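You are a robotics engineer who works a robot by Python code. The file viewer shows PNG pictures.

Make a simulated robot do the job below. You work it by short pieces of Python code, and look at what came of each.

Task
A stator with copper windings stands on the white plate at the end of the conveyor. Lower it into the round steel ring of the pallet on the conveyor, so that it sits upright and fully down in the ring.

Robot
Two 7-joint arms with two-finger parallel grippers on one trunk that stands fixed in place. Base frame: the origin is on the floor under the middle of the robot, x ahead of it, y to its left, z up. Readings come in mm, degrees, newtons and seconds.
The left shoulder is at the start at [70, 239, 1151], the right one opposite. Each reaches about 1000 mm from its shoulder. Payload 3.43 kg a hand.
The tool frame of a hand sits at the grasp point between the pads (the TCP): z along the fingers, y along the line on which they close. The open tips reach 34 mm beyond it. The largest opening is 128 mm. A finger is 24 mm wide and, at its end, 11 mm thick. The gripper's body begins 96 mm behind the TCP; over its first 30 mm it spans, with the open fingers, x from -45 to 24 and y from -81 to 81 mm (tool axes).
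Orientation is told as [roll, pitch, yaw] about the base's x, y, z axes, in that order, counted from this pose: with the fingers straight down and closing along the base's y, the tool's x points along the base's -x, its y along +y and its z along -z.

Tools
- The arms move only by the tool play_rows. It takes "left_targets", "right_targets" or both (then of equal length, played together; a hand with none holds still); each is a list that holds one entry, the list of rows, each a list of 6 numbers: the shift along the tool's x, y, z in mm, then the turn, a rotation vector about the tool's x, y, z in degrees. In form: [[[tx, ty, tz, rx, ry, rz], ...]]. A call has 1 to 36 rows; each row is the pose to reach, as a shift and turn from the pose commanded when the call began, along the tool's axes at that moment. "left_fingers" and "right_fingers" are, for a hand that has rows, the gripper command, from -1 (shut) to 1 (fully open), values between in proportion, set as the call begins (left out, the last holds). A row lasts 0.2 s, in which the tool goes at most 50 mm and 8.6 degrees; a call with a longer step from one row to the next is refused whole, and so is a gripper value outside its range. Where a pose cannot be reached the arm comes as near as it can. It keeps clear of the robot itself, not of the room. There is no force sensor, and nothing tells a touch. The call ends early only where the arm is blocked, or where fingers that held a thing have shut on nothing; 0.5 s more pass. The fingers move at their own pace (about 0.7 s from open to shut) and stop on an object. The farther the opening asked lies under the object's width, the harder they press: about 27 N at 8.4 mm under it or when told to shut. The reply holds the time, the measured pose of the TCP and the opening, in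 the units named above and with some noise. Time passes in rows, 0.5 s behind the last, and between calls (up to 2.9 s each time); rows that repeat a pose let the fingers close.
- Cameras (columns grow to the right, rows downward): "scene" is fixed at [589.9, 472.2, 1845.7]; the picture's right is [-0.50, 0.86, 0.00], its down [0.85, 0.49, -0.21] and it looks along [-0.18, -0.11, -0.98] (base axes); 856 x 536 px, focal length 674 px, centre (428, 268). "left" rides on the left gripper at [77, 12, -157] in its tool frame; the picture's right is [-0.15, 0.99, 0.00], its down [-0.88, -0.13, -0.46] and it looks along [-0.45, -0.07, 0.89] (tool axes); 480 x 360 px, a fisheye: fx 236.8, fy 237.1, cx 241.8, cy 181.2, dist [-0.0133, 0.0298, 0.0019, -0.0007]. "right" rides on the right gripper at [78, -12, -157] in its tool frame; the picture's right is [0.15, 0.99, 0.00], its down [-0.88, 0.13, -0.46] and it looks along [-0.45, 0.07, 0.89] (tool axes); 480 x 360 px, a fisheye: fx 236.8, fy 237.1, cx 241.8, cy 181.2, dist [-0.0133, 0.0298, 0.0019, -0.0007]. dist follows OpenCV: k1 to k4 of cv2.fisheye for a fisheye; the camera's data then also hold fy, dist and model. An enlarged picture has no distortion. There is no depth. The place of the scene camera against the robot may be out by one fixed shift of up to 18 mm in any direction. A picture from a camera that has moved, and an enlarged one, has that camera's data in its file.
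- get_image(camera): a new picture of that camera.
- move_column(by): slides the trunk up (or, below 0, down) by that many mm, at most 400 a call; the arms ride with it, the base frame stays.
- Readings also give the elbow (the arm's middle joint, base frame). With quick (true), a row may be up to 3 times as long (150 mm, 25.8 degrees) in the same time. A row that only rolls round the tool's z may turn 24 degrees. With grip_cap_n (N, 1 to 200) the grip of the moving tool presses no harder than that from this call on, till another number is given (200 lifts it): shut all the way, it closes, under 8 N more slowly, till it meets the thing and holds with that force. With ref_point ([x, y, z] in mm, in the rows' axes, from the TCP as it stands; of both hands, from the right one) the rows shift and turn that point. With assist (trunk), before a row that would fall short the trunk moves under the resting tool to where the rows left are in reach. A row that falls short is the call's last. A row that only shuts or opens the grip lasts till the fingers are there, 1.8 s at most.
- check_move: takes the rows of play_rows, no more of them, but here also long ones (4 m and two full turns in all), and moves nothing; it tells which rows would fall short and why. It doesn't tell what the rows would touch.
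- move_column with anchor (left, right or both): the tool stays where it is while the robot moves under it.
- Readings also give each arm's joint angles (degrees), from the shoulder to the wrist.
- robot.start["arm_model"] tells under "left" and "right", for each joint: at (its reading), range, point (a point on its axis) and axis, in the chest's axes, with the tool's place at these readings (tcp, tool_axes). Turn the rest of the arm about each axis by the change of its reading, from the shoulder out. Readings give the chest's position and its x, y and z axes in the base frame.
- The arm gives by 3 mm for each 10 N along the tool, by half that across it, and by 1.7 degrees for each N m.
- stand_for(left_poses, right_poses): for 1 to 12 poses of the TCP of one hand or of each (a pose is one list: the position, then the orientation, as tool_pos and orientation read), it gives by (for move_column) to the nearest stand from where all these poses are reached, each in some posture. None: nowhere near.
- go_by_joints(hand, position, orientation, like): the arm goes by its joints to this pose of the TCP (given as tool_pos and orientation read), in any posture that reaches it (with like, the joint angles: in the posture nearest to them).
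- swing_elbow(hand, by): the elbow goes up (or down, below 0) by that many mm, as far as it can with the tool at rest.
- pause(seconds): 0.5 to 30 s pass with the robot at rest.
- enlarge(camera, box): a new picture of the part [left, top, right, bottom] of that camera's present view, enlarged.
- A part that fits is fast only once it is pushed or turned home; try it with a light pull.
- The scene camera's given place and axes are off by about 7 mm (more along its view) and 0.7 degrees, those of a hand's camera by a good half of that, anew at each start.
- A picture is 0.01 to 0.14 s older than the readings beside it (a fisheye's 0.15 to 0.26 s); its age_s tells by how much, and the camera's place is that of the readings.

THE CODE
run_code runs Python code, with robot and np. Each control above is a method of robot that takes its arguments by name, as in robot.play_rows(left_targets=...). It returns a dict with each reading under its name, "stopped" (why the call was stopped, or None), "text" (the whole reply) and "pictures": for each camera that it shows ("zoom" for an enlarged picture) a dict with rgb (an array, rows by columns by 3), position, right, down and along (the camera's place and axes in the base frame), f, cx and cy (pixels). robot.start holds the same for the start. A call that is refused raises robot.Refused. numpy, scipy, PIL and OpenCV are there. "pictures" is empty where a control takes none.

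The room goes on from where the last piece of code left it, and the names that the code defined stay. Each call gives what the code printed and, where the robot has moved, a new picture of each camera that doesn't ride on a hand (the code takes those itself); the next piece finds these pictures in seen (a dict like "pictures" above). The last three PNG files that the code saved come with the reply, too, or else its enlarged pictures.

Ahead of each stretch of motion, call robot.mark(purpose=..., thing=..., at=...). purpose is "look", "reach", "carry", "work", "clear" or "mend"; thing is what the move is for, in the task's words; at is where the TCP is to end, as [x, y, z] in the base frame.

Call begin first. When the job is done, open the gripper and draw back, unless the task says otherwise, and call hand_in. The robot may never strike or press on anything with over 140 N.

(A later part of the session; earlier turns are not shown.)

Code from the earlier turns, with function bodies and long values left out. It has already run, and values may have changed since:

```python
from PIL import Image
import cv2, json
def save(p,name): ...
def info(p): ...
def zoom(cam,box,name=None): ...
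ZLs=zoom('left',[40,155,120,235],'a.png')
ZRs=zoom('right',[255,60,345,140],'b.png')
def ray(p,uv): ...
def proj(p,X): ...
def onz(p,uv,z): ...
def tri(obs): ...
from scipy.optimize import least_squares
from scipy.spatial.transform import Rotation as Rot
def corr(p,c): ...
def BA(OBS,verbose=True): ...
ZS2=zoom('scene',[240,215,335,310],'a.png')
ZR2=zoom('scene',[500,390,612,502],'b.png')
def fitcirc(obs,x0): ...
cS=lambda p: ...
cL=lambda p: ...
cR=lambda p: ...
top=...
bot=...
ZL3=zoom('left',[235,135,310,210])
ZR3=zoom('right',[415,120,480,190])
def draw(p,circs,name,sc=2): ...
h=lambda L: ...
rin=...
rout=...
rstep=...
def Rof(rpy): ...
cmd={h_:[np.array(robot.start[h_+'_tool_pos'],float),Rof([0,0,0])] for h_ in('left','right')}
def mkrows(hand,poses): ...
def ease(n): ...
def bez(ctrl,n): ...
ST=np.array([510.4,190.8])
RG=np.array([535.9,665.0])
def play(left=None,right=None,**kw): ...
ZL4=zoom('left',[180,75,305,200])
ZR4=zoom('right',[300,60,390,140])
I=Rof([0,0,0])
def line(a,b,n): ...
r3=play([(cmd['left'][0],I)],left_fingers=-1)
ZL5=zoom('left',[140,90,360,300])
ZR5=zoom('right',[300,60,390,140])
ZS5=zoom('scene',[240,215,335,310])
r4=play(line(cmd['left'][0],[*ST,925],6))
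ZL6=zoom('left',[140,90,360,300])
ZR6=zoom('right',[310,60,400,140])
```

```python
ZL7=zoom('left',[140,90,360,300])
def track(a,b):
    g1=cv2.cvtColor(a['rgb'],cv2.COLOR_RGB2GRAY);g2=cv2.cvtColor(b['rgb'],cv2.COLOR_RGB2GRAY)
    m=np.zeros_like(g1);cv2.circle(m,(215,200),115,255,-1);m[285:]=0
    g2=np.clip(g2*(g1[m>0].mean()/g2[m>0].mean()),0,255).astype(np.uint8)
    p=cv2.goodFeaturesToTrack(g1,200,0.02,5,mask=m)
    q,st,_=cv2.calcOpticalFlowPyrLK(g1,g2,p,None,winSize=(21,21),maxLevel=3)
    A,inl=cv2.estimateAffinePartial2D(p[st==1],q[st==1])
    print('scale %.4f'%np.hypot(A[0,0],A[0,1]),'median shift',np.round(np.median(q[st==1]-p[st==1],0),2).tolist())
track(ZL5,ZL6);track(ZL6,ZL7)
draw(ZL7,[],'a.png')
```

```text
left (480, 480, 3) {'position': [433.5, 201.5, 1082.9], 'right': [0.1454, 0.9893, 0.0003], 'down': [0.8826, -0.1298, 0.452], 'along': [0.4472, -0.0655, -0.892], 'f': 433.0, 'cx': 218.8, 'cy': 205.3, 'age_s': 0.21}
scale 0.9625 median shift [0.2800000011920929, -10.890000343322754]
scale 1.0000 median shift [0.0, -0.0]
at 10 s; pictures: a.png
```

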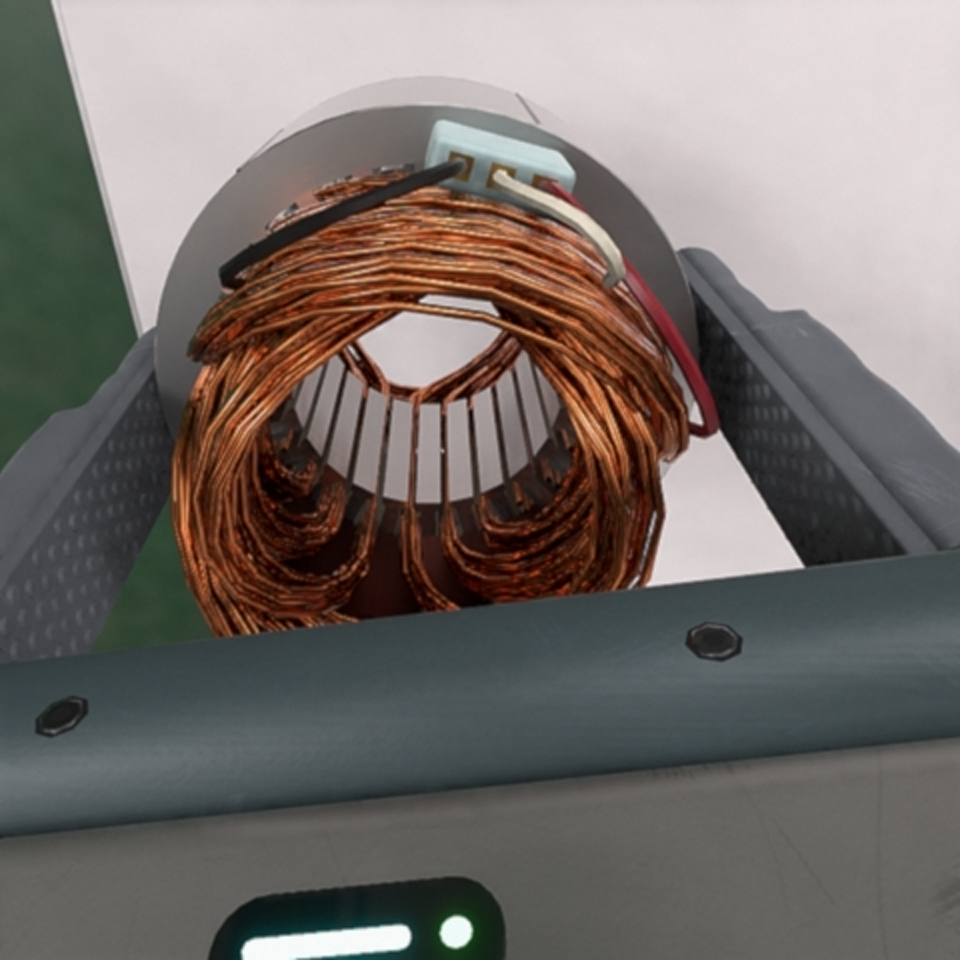

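```python
print(robot.pause(seconds=1.0)['text'][:140])
ZL7=zoom('left',[140,90,360,300]);track(ZL6,ZL7)
ZR7=zoom('right',[310,60,400,140]);ZS7=zoom('scene',[230,215,325,310])
draw(ZL7,[],'a.png');draw(ZR7,[],'b.png');draw(ZS7,[],'c.png',1)
```

```text
t: 11.3
left_tool_pos: [510.5, 190.9, 925.8]
left_orientation: [0.0, 0.3, 0.2]
left_opening: 112.7
left_joint angles: [-58.3, 144.9, 50.1, 1
left (480, 480, 3) {'position': [433.7, 201.5, 1082.7], 'right': [0.1455, 0.9893, 0.0021], 'down': [0.8827, -0.1307, 0.4515], 'along': [0.447, -0.0639, -0.8923], 'f': 433.0, 'cx': 218.8, 'cy': 205.3, 'age_s': 0.21}
scale 0.9865 median shift [-0.09000000357627869, -6.179999828338623]
right (480, 480, 3) {'position': [491.9, -172.2, 1232.6], 'right': [-0.147, 0.9302, 0.3361], 'down': [0.88, -0.0322, 0.4739], 'along': [0.4518, 0.3655, -0.8139], 'f': 827.6, 'cx': -248.5, 'cy': 593.2, 'age_s': 0.21}
scene (536, 856, 3) {'position': [589.9, 472.2, 1845.7], 'right': [-0.5027, 0.8645, 0.0], 'down': [0.8452, 0.4915, -0.2098], 'along': [-0.1814, -0.1055, -0.9777], 'f': 3801.2, 'cx': 1277.1, 'cy': 299.0, 'age_s': 0.042}
at 11 s; pictures: scene, a.png, b.png, c.png
```

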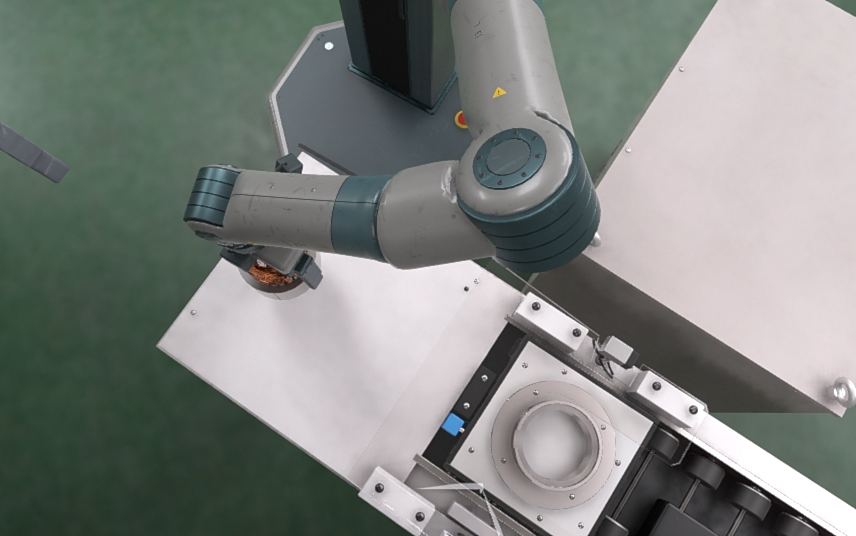

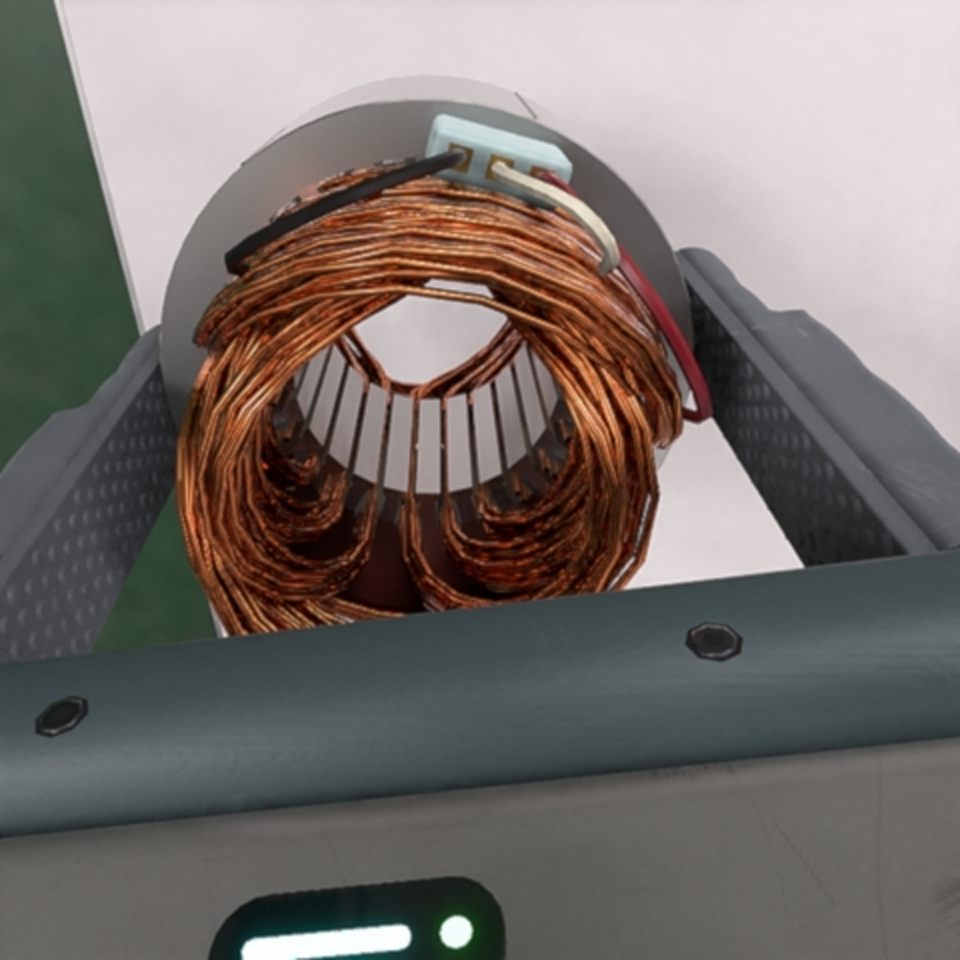

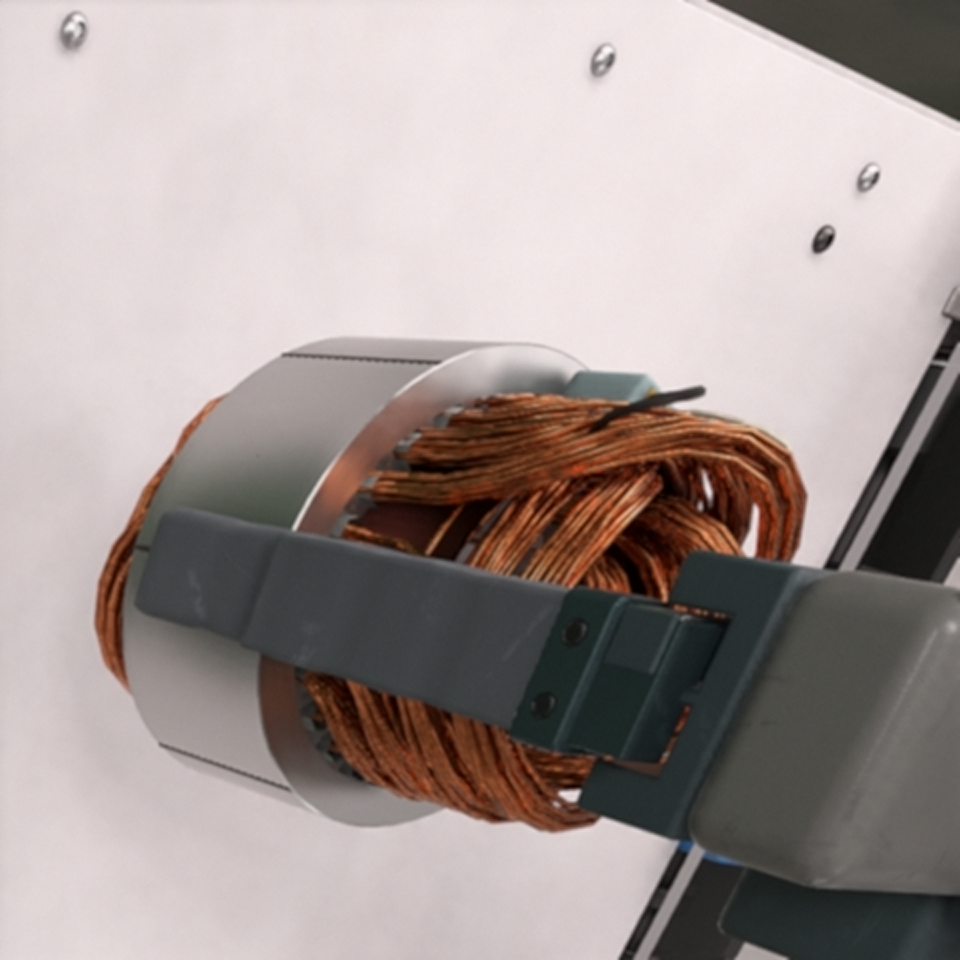

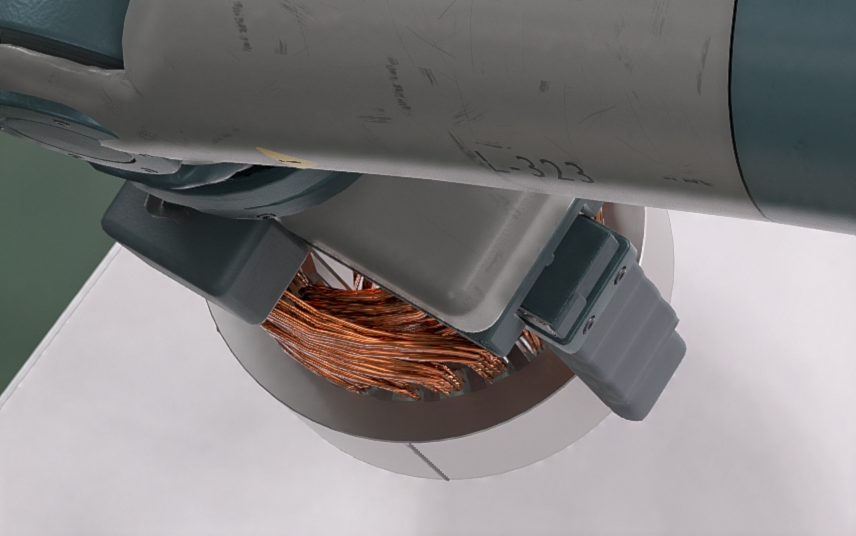

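```python
L7=robot.get_image(camera='left')['pictures']['left'];R7=robot.get_image(camera='right')['pictures']['right']
robot.mark(purpose='mend',thing='stator',at=[*ST.tolist(),879])
r5=play(line(cmd['left'][0],[*ST,879],6))
ZL8=zoom('left',[140,90,360,300]);track(ZL7,ZL8)
ZR8=zoom('right',[300,60,390,140]);ZS8=zoom('scene',[240,215,335,310])
L8=robot.get_image(camera='left')['pictures']['left']
draw(cL(ZL8),[top[0],bot[0]],'a.png');draw(cR(ZR8),[top[0],bot[0]],'b.png');draw(cS(ZS8),[top[0],bot[0]],'c.png',1)
```

```text
None t: 12.9
left_tool_pos: [511.5, 190.6, 883.0]
left_orientation: [0.1, 0.4, 0.1]
left_opening: 113.0
left_joint angles: [-62.2, 146.2, 47.4, 121.2, 98.3, -56.8, 76.3]
left_elbow: [407.2, 456.6, 1302.8]
right_tool_pos: [568.8, -110.6, 1089.3]
right_orientation: [19.9, -0.1, 0.0]
right_opening: 127.9
right_joint angles: [97.3, 38.2, -74.0, 105.6, -72.2, 89.1, -109.1]
right_elbow: [422.9, -481.9, 1207.5]
left joints allow a turn about the tool's z of: [250.0, -90.0]
trunk travel left (down, up): [-631.0, 309.0]
chest position: [7.6, -0.1, 1150.4]
chest axes: [[1.0, 0.0, -0.0059], [0.0, 1.0, -0.0005], [0.0059, 0.0005, 1.0]]
left (480, 480, 3) {'position': [433.9, 201.3, 1039.5], 'right': [0.1451, 0.9894, -0.0004], 'down': [0.8846, -0.1295, 0.448], 'along': [0.4432, -0.0653, -0.894], 'f': 433.0, 'cx': 218.8, 'cy': 205.3, 'age_s': 0.227}
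scale 0.9870 median shift [-0.7699999809265137, -2.880000114440918]
right (480, 480, 3) {'position': [491.5, -172.4, 1232.8], 'right': [-0.1474, 0.9301, 0.3362], 'down': [0.8797, -0.0322, 0.4744], 'along': [0.4521, 0.3657, -0.8136], 'f': 870.7, 'cx': -221.3, 'cy': 604.0, 'age_s': 0.227}
scene (536, 856, 3) {'position': [589.9, 472.2, 1845.7], 'right': [-0.5027, 0.8645, 0.0], 'down': [0.8452, 0.4915, -0.2098], 'along': [-0.1814, -0.1055, -0.9777], 'f': 3801.2, 'cx': 1220.7, 'cy': 299.0, 'age_s': 0.025}
at 13 s; pictures: scene, a.png, b.png, c.png
```

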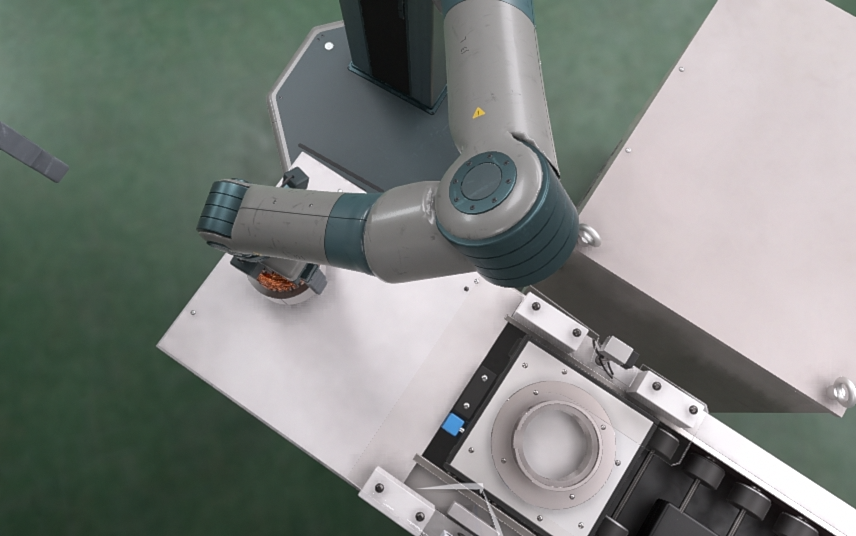

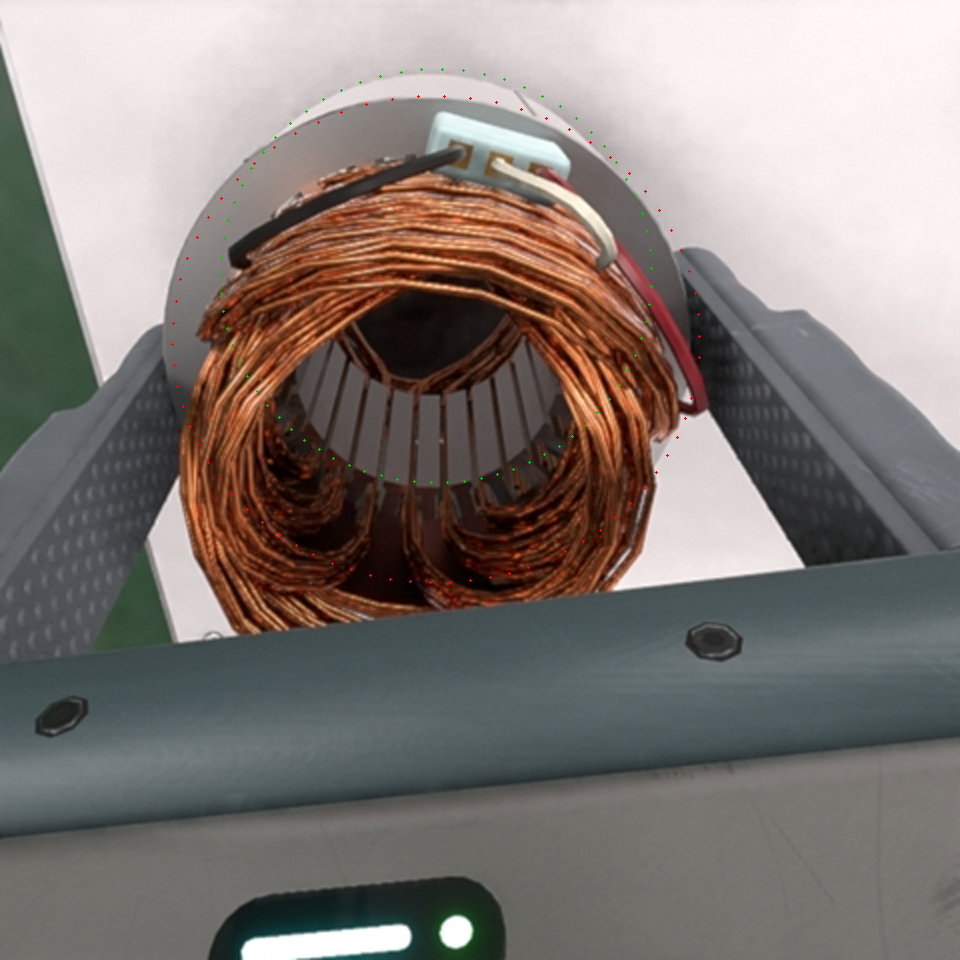

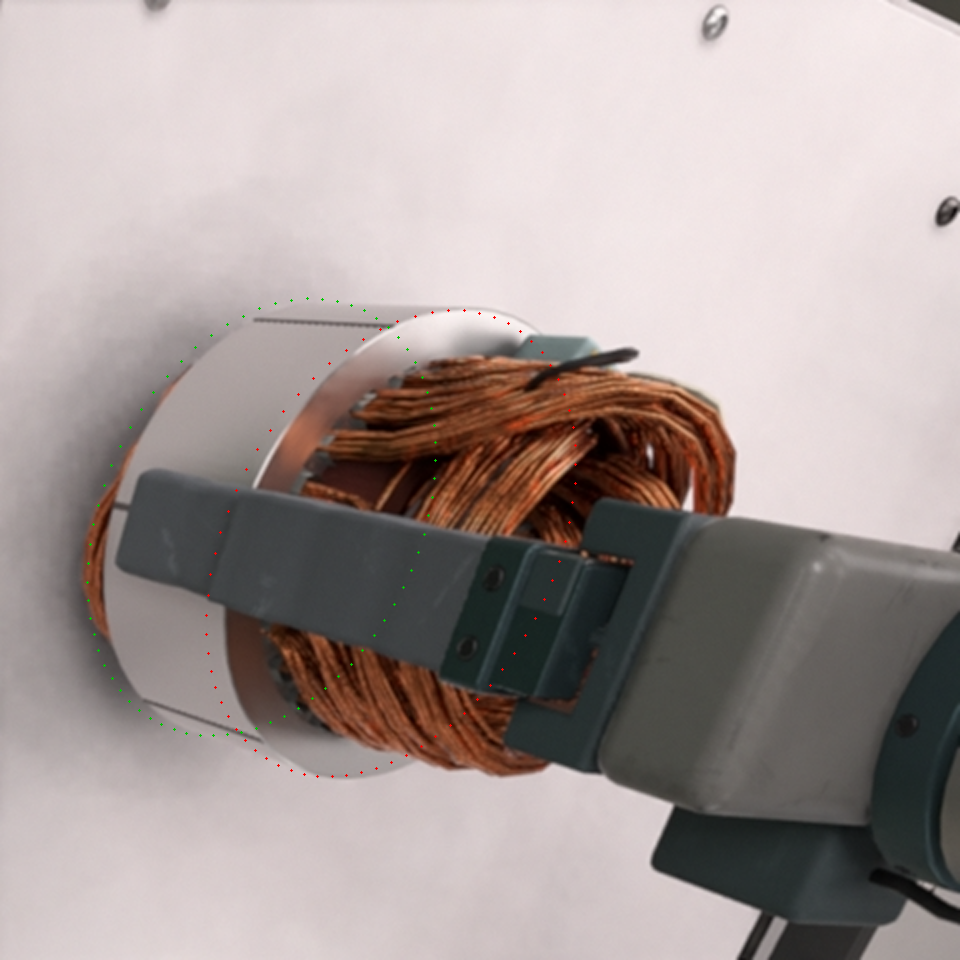

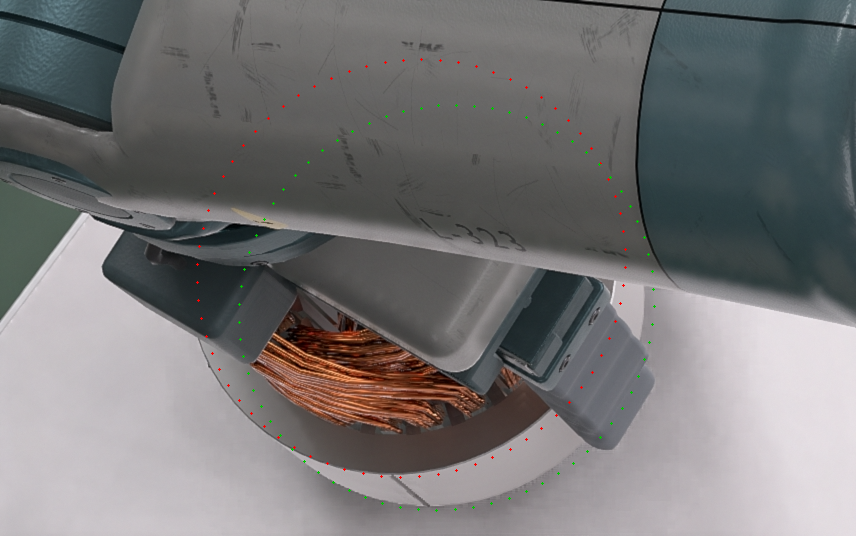

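```python
robot.mark(purpose='mend',thing='stator',at=[*ST.tolist(),855])
pl=[(cmd['left'][0],I)]+line(cmd['left'][0],[*ST,855],4)
print(robot.check_move(left_targets=[mkrows('left',pl)])['text'])
r6=play(pl,left_fingers=1)
ZL9=zoom('left',[130,80,370,300]);ZS9=zoom('scene',[240,215,335,310]);ZR9=zoom('right',[300,60,390,140])
r7=play([(cmd['left'][0],I)],left_fingers=-1)
ZL10=zoom('left',[130,80,370,300]);ZS10=zoom('scene',[240,215,335,310]);ZR10=zoom('right',[300,60,390,140])
L10=robot.get_image(camera='left')['pictures']['left']
draw(cL(ZL10),[top[0],bot[0]],'a.png');draw(cR(ZR10),[top[0],bot[0]],'b.png');draw(cS(ZS10),[top[0],bot[0]],'c.png',1)
```

```text
every row is in reach
None t: 15.3
left_tool_pos: [510.4, 190.4, 855.0]
left_orientation: [-0.1, -0.2, 0.1]
left_opening: 128.2
left_joint angles: [-65.6, 146.4, 46.9, 121.0, 93.7, -55.3, 78.7]
left_elbow: [418.5, 454.7, 1283.3]
right_tool_pos: [567.6, -110.5, 1090.3]
right_orientation: [19.9, -0.1, 0.0]
right_opening: 127.9
right_joint angles: [97.2, 38.1, -74.0, 105.3, -72.3, 89.1, -109.3]
right_elbow: [425.3, -478.6, 1204.3]
left joints allow a turn about the tool's z of: [250.0, -90.0]
trunk travel left (down, up): [-631.0, 309.0]
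chest position: [5.0, -0.5, 1149.5]
chest axes: [[1.0, 0.0, -0.0043], [0.0, 1.0, 0.0], [0.0043, 0.0, 1.0]]
left (480, 480, 3) {'position': [431.6, 201.3, 1011.2], 'right': [0.1472, 0.9891, -0.0018], 'down': [0.8796, -0.1301, 0.4577], 'along': [0.4525, -0.0689, -0.8891], 'f': 390.5, 'cx': 219.9, 'cy': 219.2, 'age_s': 0.226}
scene (536, 856, 3) {'position': [589.9, 472.2, 1845.7], 'right': [-0.5027, 0.8645, 0.0], 'down': [0.8452, 0.4915, -0.2098], 'along': [-0.1814, -0.1055, -0.9777], 'f': 3801.2, 'cx': 1220.7, 'cy': 299.0, 'age_s': 0.025}
right (480, 480, 3) {'position': [490.4, -176.0, 1230.7], 'right': [-0.1472, 0.9304, 0.3356], 'down': [0.8788, -0.0327, 0.476], 'along': [0.4539, 0.365, -0.8129], 'f': 870.7, 'cx': -221.3, 'cy': 604.0, 'age_s': 0.227}
None t: 16.2
left_tool_pos: [510.6, 190.8, 854.9]
left_orientation: [0.0, -0.2, 0.2]
left_opening: 113.2
left_joint angles: [-65.6, 146.5, 46.9, 121.0, 93.8, -55.3, 78.7]
left_elbow: [415.5, 457.9, 1281.6]
right_tool_pos: [567.5, -110.2, 1090.4]
right_orientation: [19.9, -0.1, 0.0]
right_opening: 127.9
right_joint angles: [97.2, 38.1, -74.0, 105.3, -72.3, 89.1, -109.3]
right_elbow: [425.3, -478.6, 1204.3]
left joints allow a turn about the tool's z of: [250.0, -90.0]
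trunk travel left (down, up): [-631.0, 309.0]
chest position: [4.9, -0.3, 1149.5]
chest axes: [[1.0, 0.0001, -0.0042], [-0.0001, 1.0, -0.0002], [0.0042, 0.0002, 1.0]]
left (480, 480, 3) {'position': [431.9, 201.4, 1011.3], 'right': [0.1465, 0.9892, -0.0004], 'down': [0.88, -0.1301, 0.4569], 'along': [0.4519, -0.0673, -0.8895], 'f': 390.5, 'cx': 219.9, 'cy': 219.2, 'age_s': 0.209}
scene (536, 856, 3) {'position': [589.9, 472.2, 1845.7], 'right': [-0.5027, 0.8645, 0.0], 'down': [0.8452, 0.4915, -0.2098], 'along': [-0.1814, -0.1055, -0.9777], 'f': 3801.2, 'cx': 1220.7, 'cy': 299.0, 'age_s': 0.042}
right (480, 480, 3) {'position': [490.4, -175.7, 1230.9], 'right': [-0.1474, 0.9305, 0.3354], 'down': [0.8788, -0.0324, 0.4761], 'along': [0.4539, 0.3648, -0.8129], 'f': 870.7, 'cx': -221.3, 'cy': 604.0, 'age_s': 0.21}
at 16 s; pictures: scene, a.png, b.png, c.png
```

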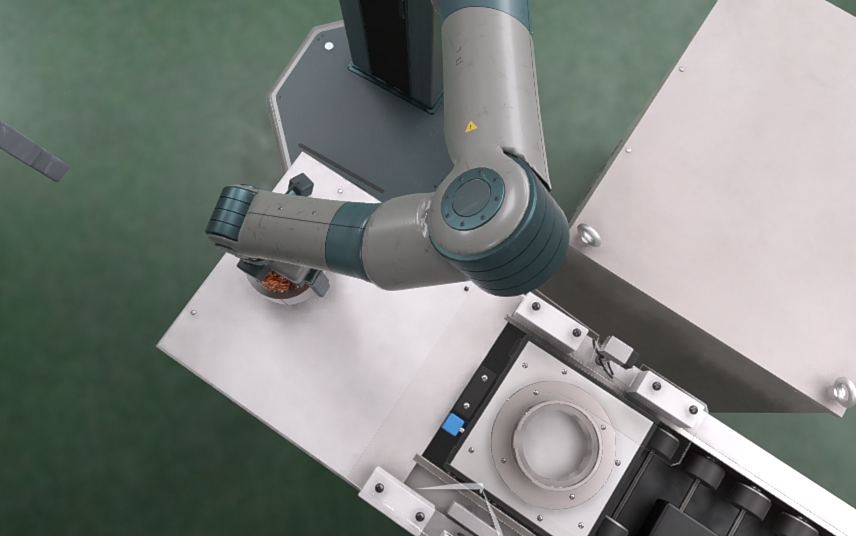

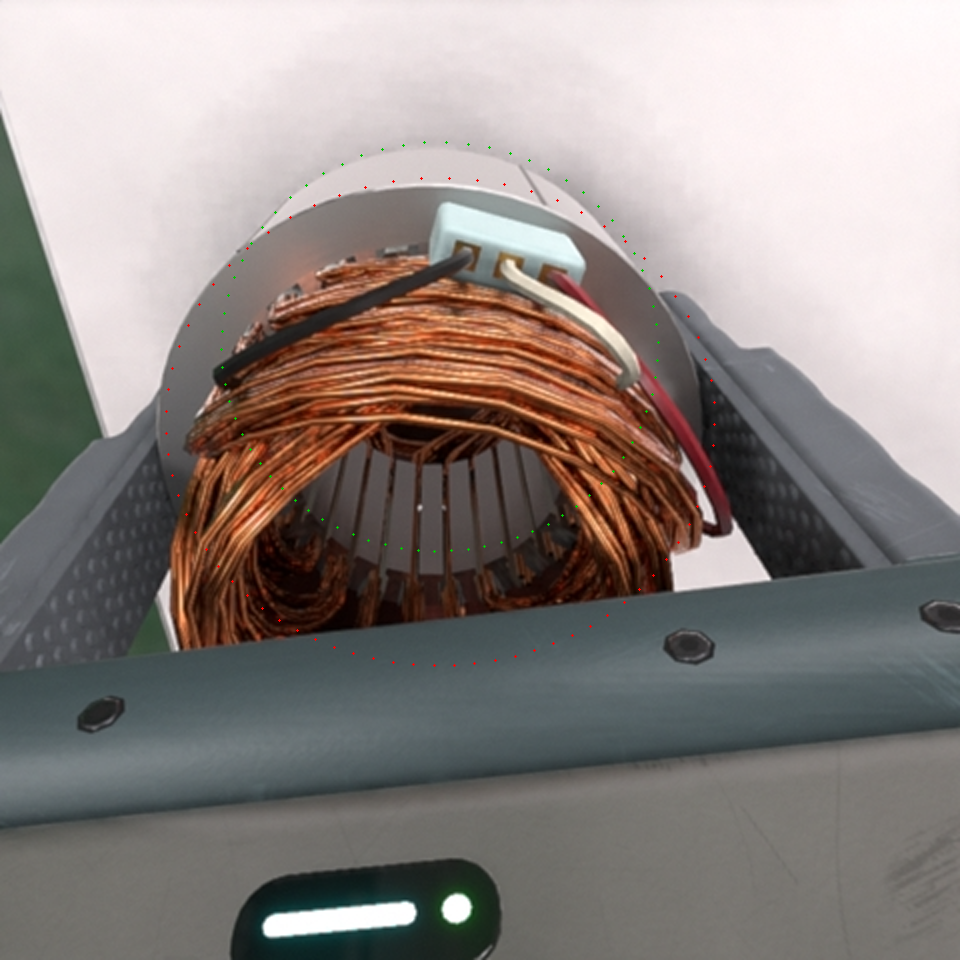

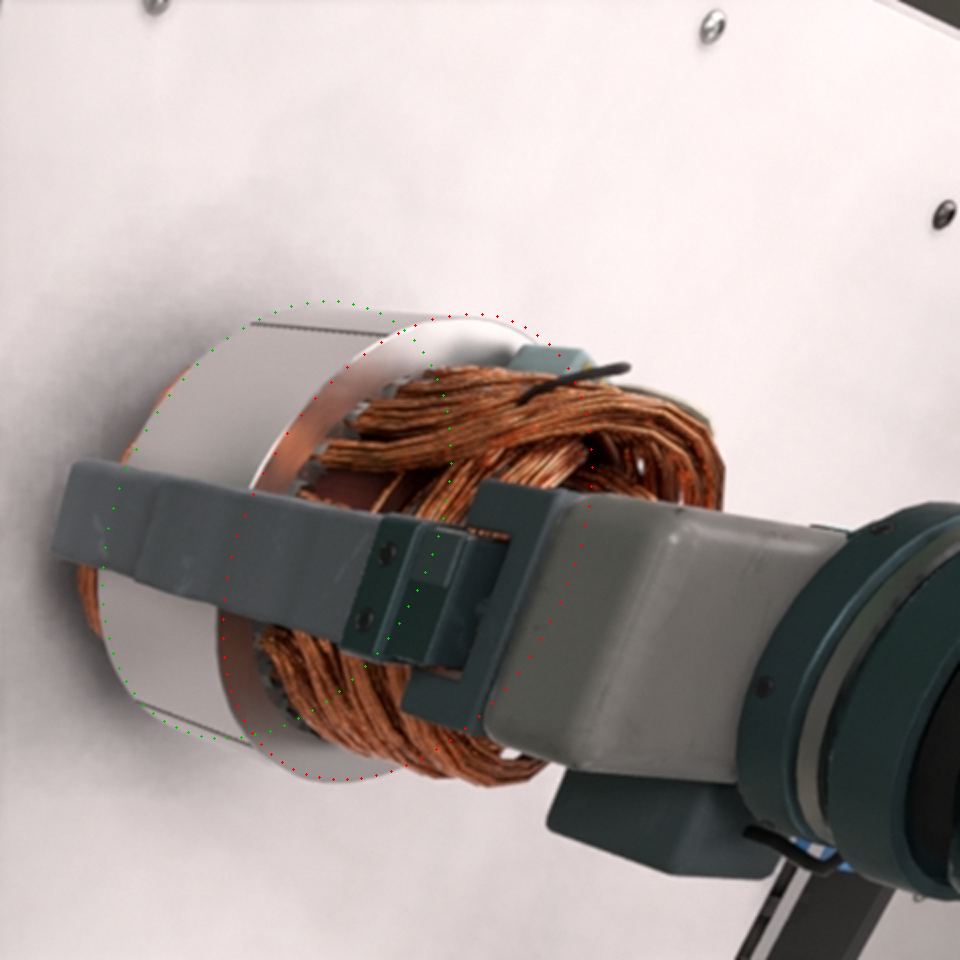

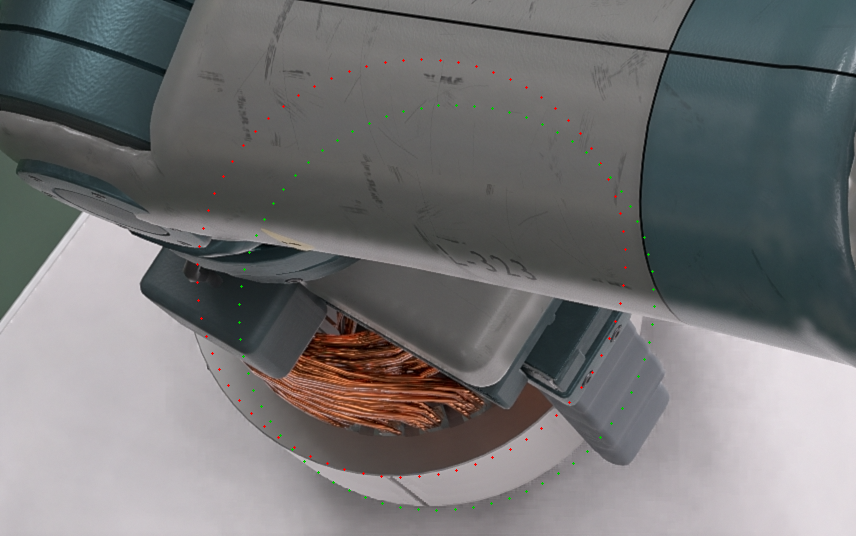

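```python
from scipy.ndimage import map_coordinates, gaussian_filter
def cyl_R(x): return Rot.from_rotvec(np.radians([x[3],x[4],0])).as_matrix()
def circ_pts(x,r,hh,ang):
    a=np.radians(ang); return x[:3]+np.stack([r*np.cos(a),r*np.sin(a),hh+0*a],1)@cyl_R(x).T
def edges(p,x,r,hh,ang,w,sig=0.7):
    g=gaussian_filter(p['rgb'].astype(float),(sig,sig,0))
    u=proj(p,circ_pts(x,r,hh,ang));u2=proj(p,circ_pts(x,r,hh,ang+0.1))
    t=u2-u;t/=np.linalg.norm(t,axis=1)[:,None];nrm=np.stack([t[:,1],-t[:,0]],1)
    s=np.arange(-w,w+.01,.1);out=[]
    for a,nn,tt in zip(u,nrm,t):
        pr=0
        for k in(-1,0,1):
            q=a+s[:,None]*nn+k*tt-0.5
            pr=pr+np.stack([map_coordinates(g[...,c],[q[:,1],q[:,0]],order=1,mode='nearest') for c in range(3)],1)
        d=np.linalg.norm(gaussian_filter(pr/3,(4,0),order=(1,0),mode='nearest'),axis=1)*10
        i=np.argmax(d)
        if 3<i<len(s)-4 and d[i]>2.0: out.append(a+s[i]*nn)
    return np.array(out).reshape(-1,2)
def cres(p,x,r,hh,E):
    if len(E)==0: return np.zeros(0)
    R=cyl_R(x);o=R.T@(np.array(p['position'])-x[:3])
    D=((E[:,0:1]-p['cx'])/p['f']*p['right']+(E[:,1:2]-p['cy'])/p['f']*p['down']+p['along'])@R
    X=o+D*((hh-o[2])/D[:,2:3]); return np.hypot(X[:,0],X[:,1])-r
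MOD=dict(Ro=56.0,Ri=31.0,H=48.6)
A_=lambda *rg:np.concatenate([np.arange(a,b,2.) for a,b in rg])
VL={'to':A_((100,262)),'bo':A_((145,205)),'ti':A_((-45,35)),'bi':A_((-45,35))}
def geo(k,m=None):
    m=m or MOD; return (m['Ro'] if k[1]=='o' else m['Ri']),(m['H'] if k[0]=='t' else 0)
def show(p,x,E,name,sc=2,extra=[]):
    im=cv2.resize(p['rgb'],None,fx=sc,fy=sc,interpolation=cv2.INTER_CUBIC)
    for xx,r,hh in [(x,*geo(k)) for k in E]+extra:
        for u,v in proj(p,circ_pts(xx,r,hh,np.arange(0,360,4.))):
            if abs(u)<5000 and abs(v)<5000: cv2.circle(im,(int(u*sc),int(v*sc)),1,(0,200,0),-1)
    for k in E:
        for u,v in E[k]: cv2.circle(im,(int(u*sc),int(v*sc)),1,(0,0,255),-1)
    Image.fromarray(im).save(name)
man={'to':np.array(h([(128,470),(160,325),(245,220),(350,160),(470,139),(610,161),(720,236),(795,352),(817,470),(790,610),(735,695),(165,622)])),'bo':np.array(h([(275,195),(350,138),(465,112),(590,136)])),'ti':np.array(h([(470,669),(420,661),(380,645),(345,620),(530,660),(590,625),(630,575)])),'bi':np.array(h([(470,573),(420,563),(385,545),(525,564),(570,540),(600,510)]))}
p=cL(ZL4)
s=least_squares(lambda v:np.concatenate([cres(p,np.r_[v[:3],0,0],*geo(k,dict(Ro=56,Ri=v[3],H=v[4])),man[k]) for k in man]),[510,191,820,31,49]);print(s.x,s.fun)
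MOD.update(Ri=s.x[3],H=s.x[4]);x0=np.r_[s.x[:3],0,0]
views=[(cL(ZL4),{'to':A_((50,290)),'bo':A_((145,205)),'ti':A_((-60,45)),'bi':A_((-60,45))}),
 (cS(ZS2),{'to':A_((-45,140)),'bo':A_((5,130)),'ti':A_((200,280)),'bi':A_((200,280))}),
 (cL(ZLs),{'to':A_((10,215)),'bo':A_((45,190))}),
 (cR(ZRs),{'to':A_((170,330)),'bo':A_((205,285)),'ti':A_((20,120)),'bi':A_((20,120))})]
v=np.r_[x0[:3],56,MOD['Ri'],MOD['H'],0,0,0]
for w in (6,3,2):
    m=dict(Ro=v[3],Ri=v[4],H=v[5])
    xs=lambda v,i:np.r_[v[:3]+(v[6:9] if i==0 else 0),0,0]
    EE=[{k:edges(p,xs(v,i),*geo(k,m),V[k],w) for k in V} for i,(p,V) in enumerate(views)]
    f=lambda v:np.concatenate([cres(p,xs(v,i),*geo(k,dict(Ro=v[3],Ri=v[4],H=v[5])),EE[i][k]) for i,(p,V) in enumerate(views) for k in V])
    s=least_squares(f,v,loss='cauchy',f_scale=0.2);v=s.x;print(np.round(v,2).tolist(),np.median(abs(s.fun)))
MOD.update(Ro=v[3],Ri=v[4],H=v[5])
for i,nm in enumerate('abc'): show(views[i][0],xs(v,i),EE[i],nm+'.png',1.5 if i==1 else 2)
```

```text
[509.8 191.1 817.9  28.7  51.4] [ 0.2  0.6  0.2 -0.2 -0.4  0.3  0.2  0.  -0.2  0.1  0.1 -0.2 -0.8  0.1
 -0.1 -0.  -0.2 -0.2  0.2  0.6 -0.2 -0.3 -0.2 -0.2 -0.2 -0.1 -0.1  0.2
  0.6]
[510.8, 191.17, 819.44, 55.78, 27.98, 50.53, -1.09, -0.29, 0.14] 0.12634654335342788
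[510.8, 191.17, 819.46, 55.78, 27.97, 50.5, -1.1, -0.29, 0.21] 0.12394663325355282
[510.8, 191.17, 819.51, 55.79, 27.96, 50.47, -1.1, -0.28, 0.2] 0.11815041672065263
at 16 s; pictures: a.png, b.png, c.png
```

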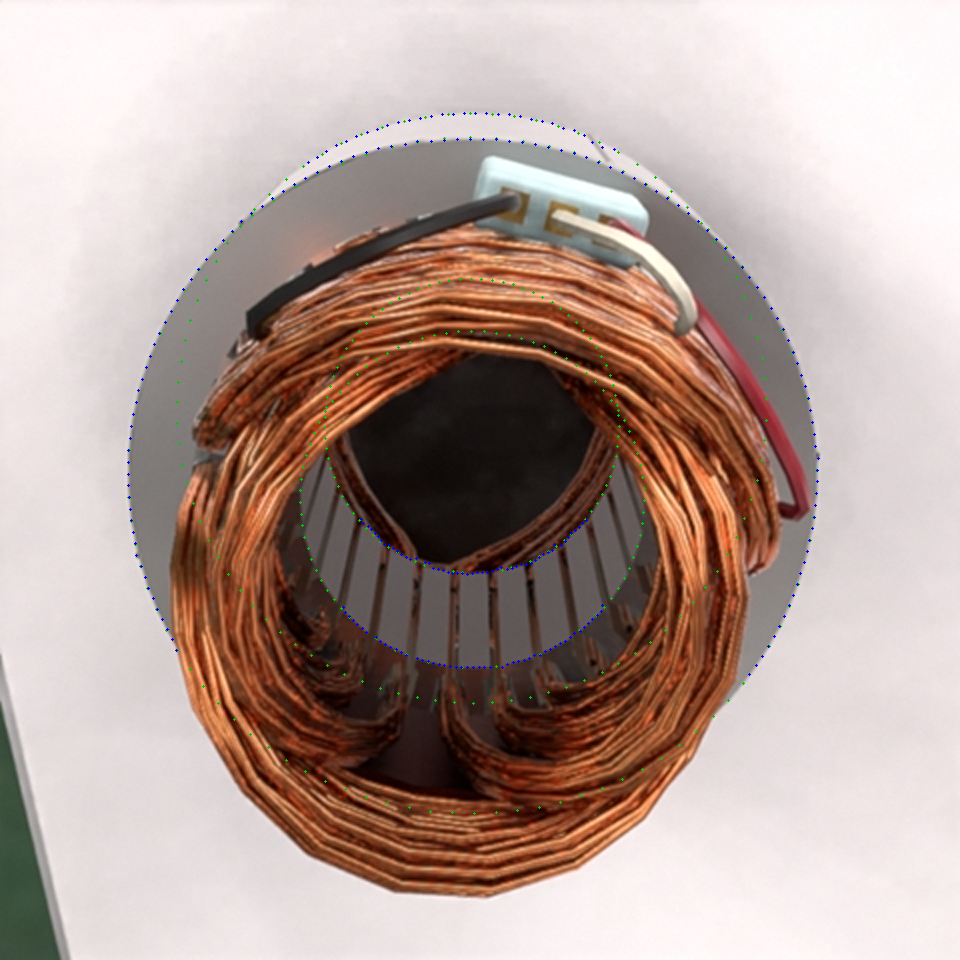

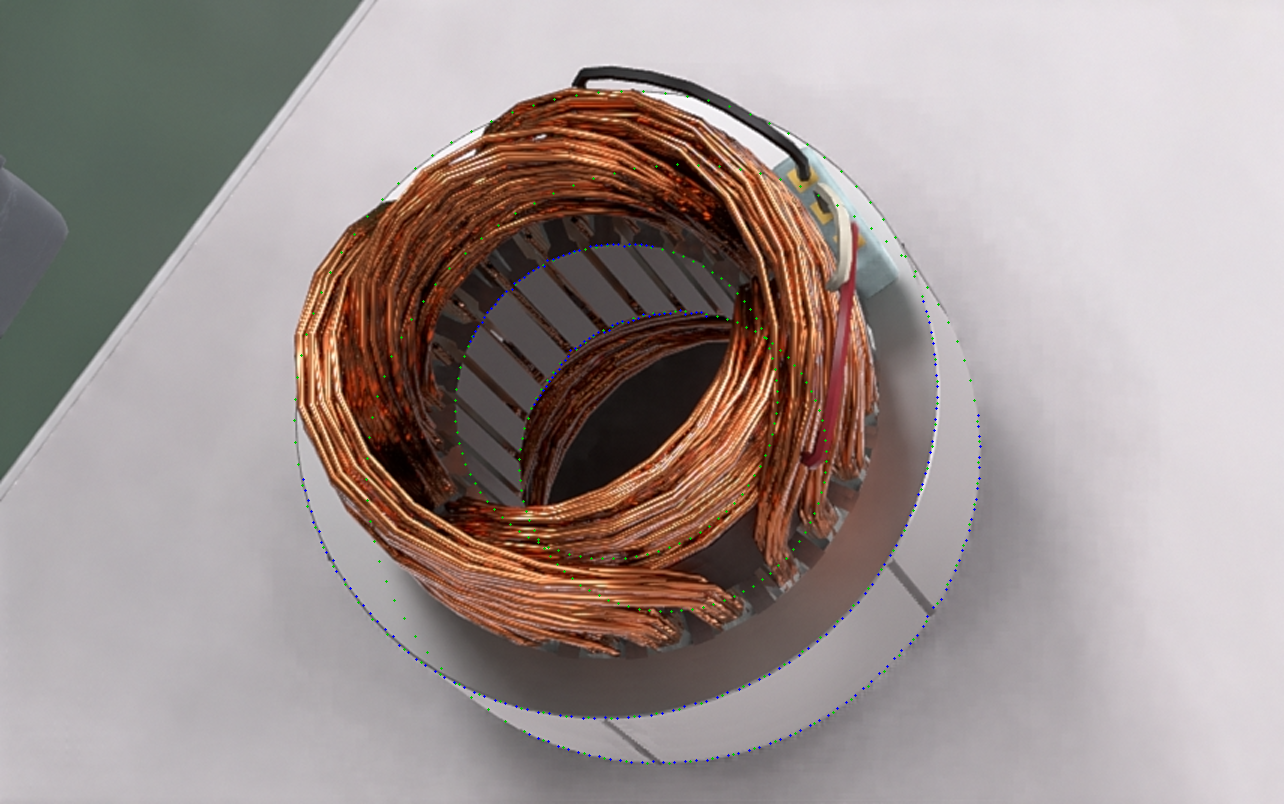

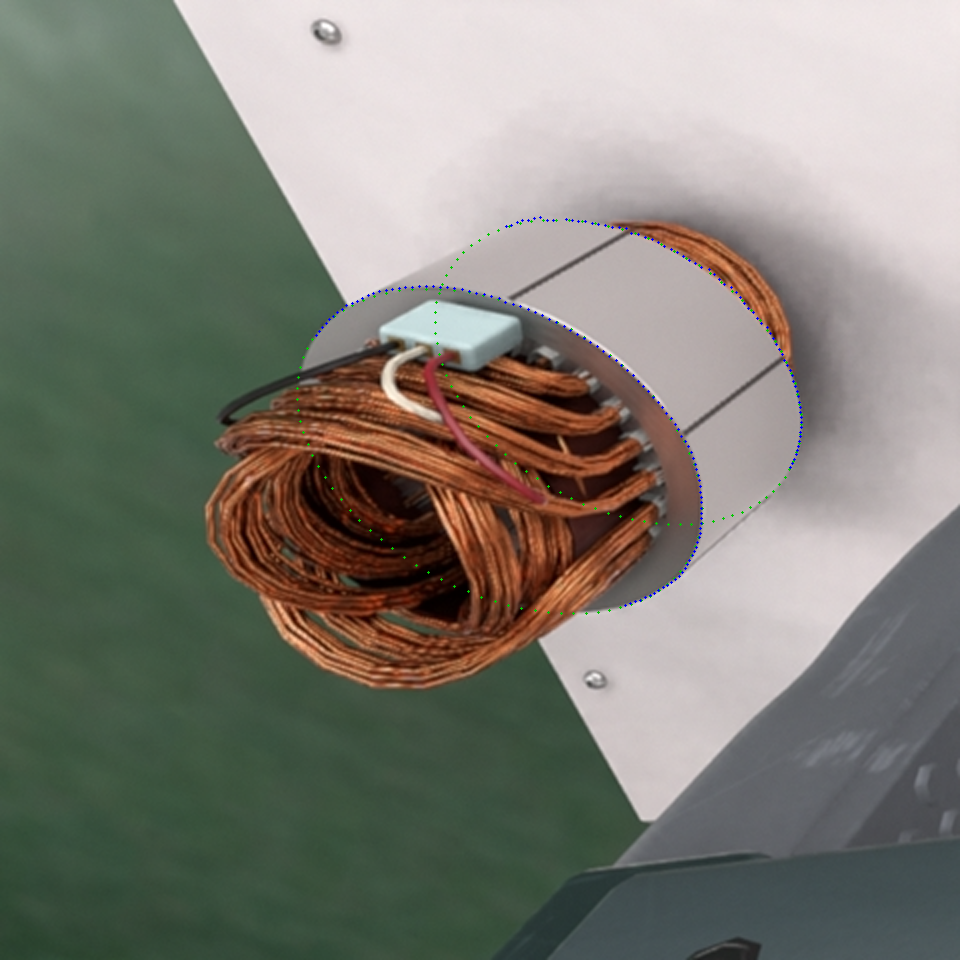

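```python
def fitpose(views,x,ws=(6,4,2,2),fs=0.2):
    x=np.array(x,float)
    for w in ws:
        EE=[{k:edges(p,x,*geo(k),V[k],w) for k in V} for p,V in views]
        s=least_squares(lambda x:np.concatenate([cres(p,x,*geo(k),EE[i][k]) for i,(p,V) in enumerate(views) for k in V]),x,loss='cauchy',f_scale=fs*(w/2));x=s.x
    return x,EE,np.median(abs(s.fun))
for nm,p,tp,z,ty in (('5',ZL5,r3['left_tool_pos'],820,0),('6',ZL6,r4['left_tool_pos'],869,-1),('7',ZL7,[510.5,190.9,925.8],866,-2),('8',ZL8,r5['left_tool_pos'],820,-1),('9',ZL9,r6['left_tool_pos'],820,0),('10',ZL10,r7['left_tool_pos'],820,0)):
    x,EE,m=fitpose([(cL(p),VL)],[511.5,189.5,z,0,ty]);print(nm,np.round(x,2).tolist(),'rel TCP',x[:3]-np.array(tp),round(m,3))
    if nm in('7','10'): show(cL(p),x,EE[0],'a%s.png'%nm)
x10=x
x,EE,m=fitpose([(cS(ZS10),{'to':A_((-35,65)),'bo':A_((5,70))})],[511,189.5,819.5,0,0]);print('scene',x,m)
# ring
rv=[(cS(ZR2),),(cL(ZL3),),(cR(ZR3),)]
ang=A_((-40,285))
for nm,c0,angs in (('in',rin[0],[ang,ang,A_((0,170))]),('out',rout[0],[ang,ang,A_((0,170))]),('step',rstep[0],[A_((0,360)),A_((0,360)),A_((0,150))])):
    v=np.array(c0)
    for w in (4,3,2):
        EE=[edges(p[0],np.r_[v[:3],0,0],v[3],0,a,w) for p,a in zip(rv,angs)]
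        s=least_squares(lambda v:np.concatenate([cres(p[0],np.r_[v[:3],0,0],v[3],0,E) for p,E in zip(rv,EE)]),v,loss='cauchy',f_scale=0.3);v=s.x
    print(nm,np.round(v,2).tolist(),np.median(abs(s.fun)))
zz=zoom('scene',[545,400,634,489],'b.png')
```

```text
5 [510.53, 188.48, 818.93, 0.09, 0.07] rel TCP [ -0.4  -3.9 -53.2] 0.086
6 [511.3, 188.91, 869.28, 0.17, -0.44] rel TCP [  0.9  -1.8 -56.8] 0.106
7 [511.64, 189.45, 865.26, 0.41, -1.01] rel TCP [  1.1  -1.5 -60.5] 0.103
8 [510.99, 188.84, 819.09, 0.35, -0.95] rel TCP [ -0.5  -1.8 -63.9] 0.076
9 [511.65, 189.39, 817.89, 0.2, 0.14] rel TCP [  1.3  -1.  -37.1] 0.089
10 [511.25, 188.38, 817.92, 0.15, 0.14] rel TCP [  0.6  -2.4 -37. ] 0.072
scene [511.5 187.8 817.1   0.2   0.1] 0.029517311245868427
in [536.13, 665.32, 851.88, 58.04] 0.0811132274701265
out [536.16, 665.3, 851.99, 62.23] 0.09817295053179009
step [536.21, 665.35, 843.8, 49.97] 0.13198367462452154
scene (536, 856, 3) {'position': [589.9, 472.2, 1845.7], 'right': [-0.5027, 0.8645, 0.0], 'down': [0.8452, 0.4915, -0.2098], 'along': [-0.1814, -0.1055, -0.9777], 'f': 4057.5, 'cx': -544.6, 'cy': -795.0, 'age_s': 0.042}
at 16 s; pictures: a7.png, a10.png, b.png
```

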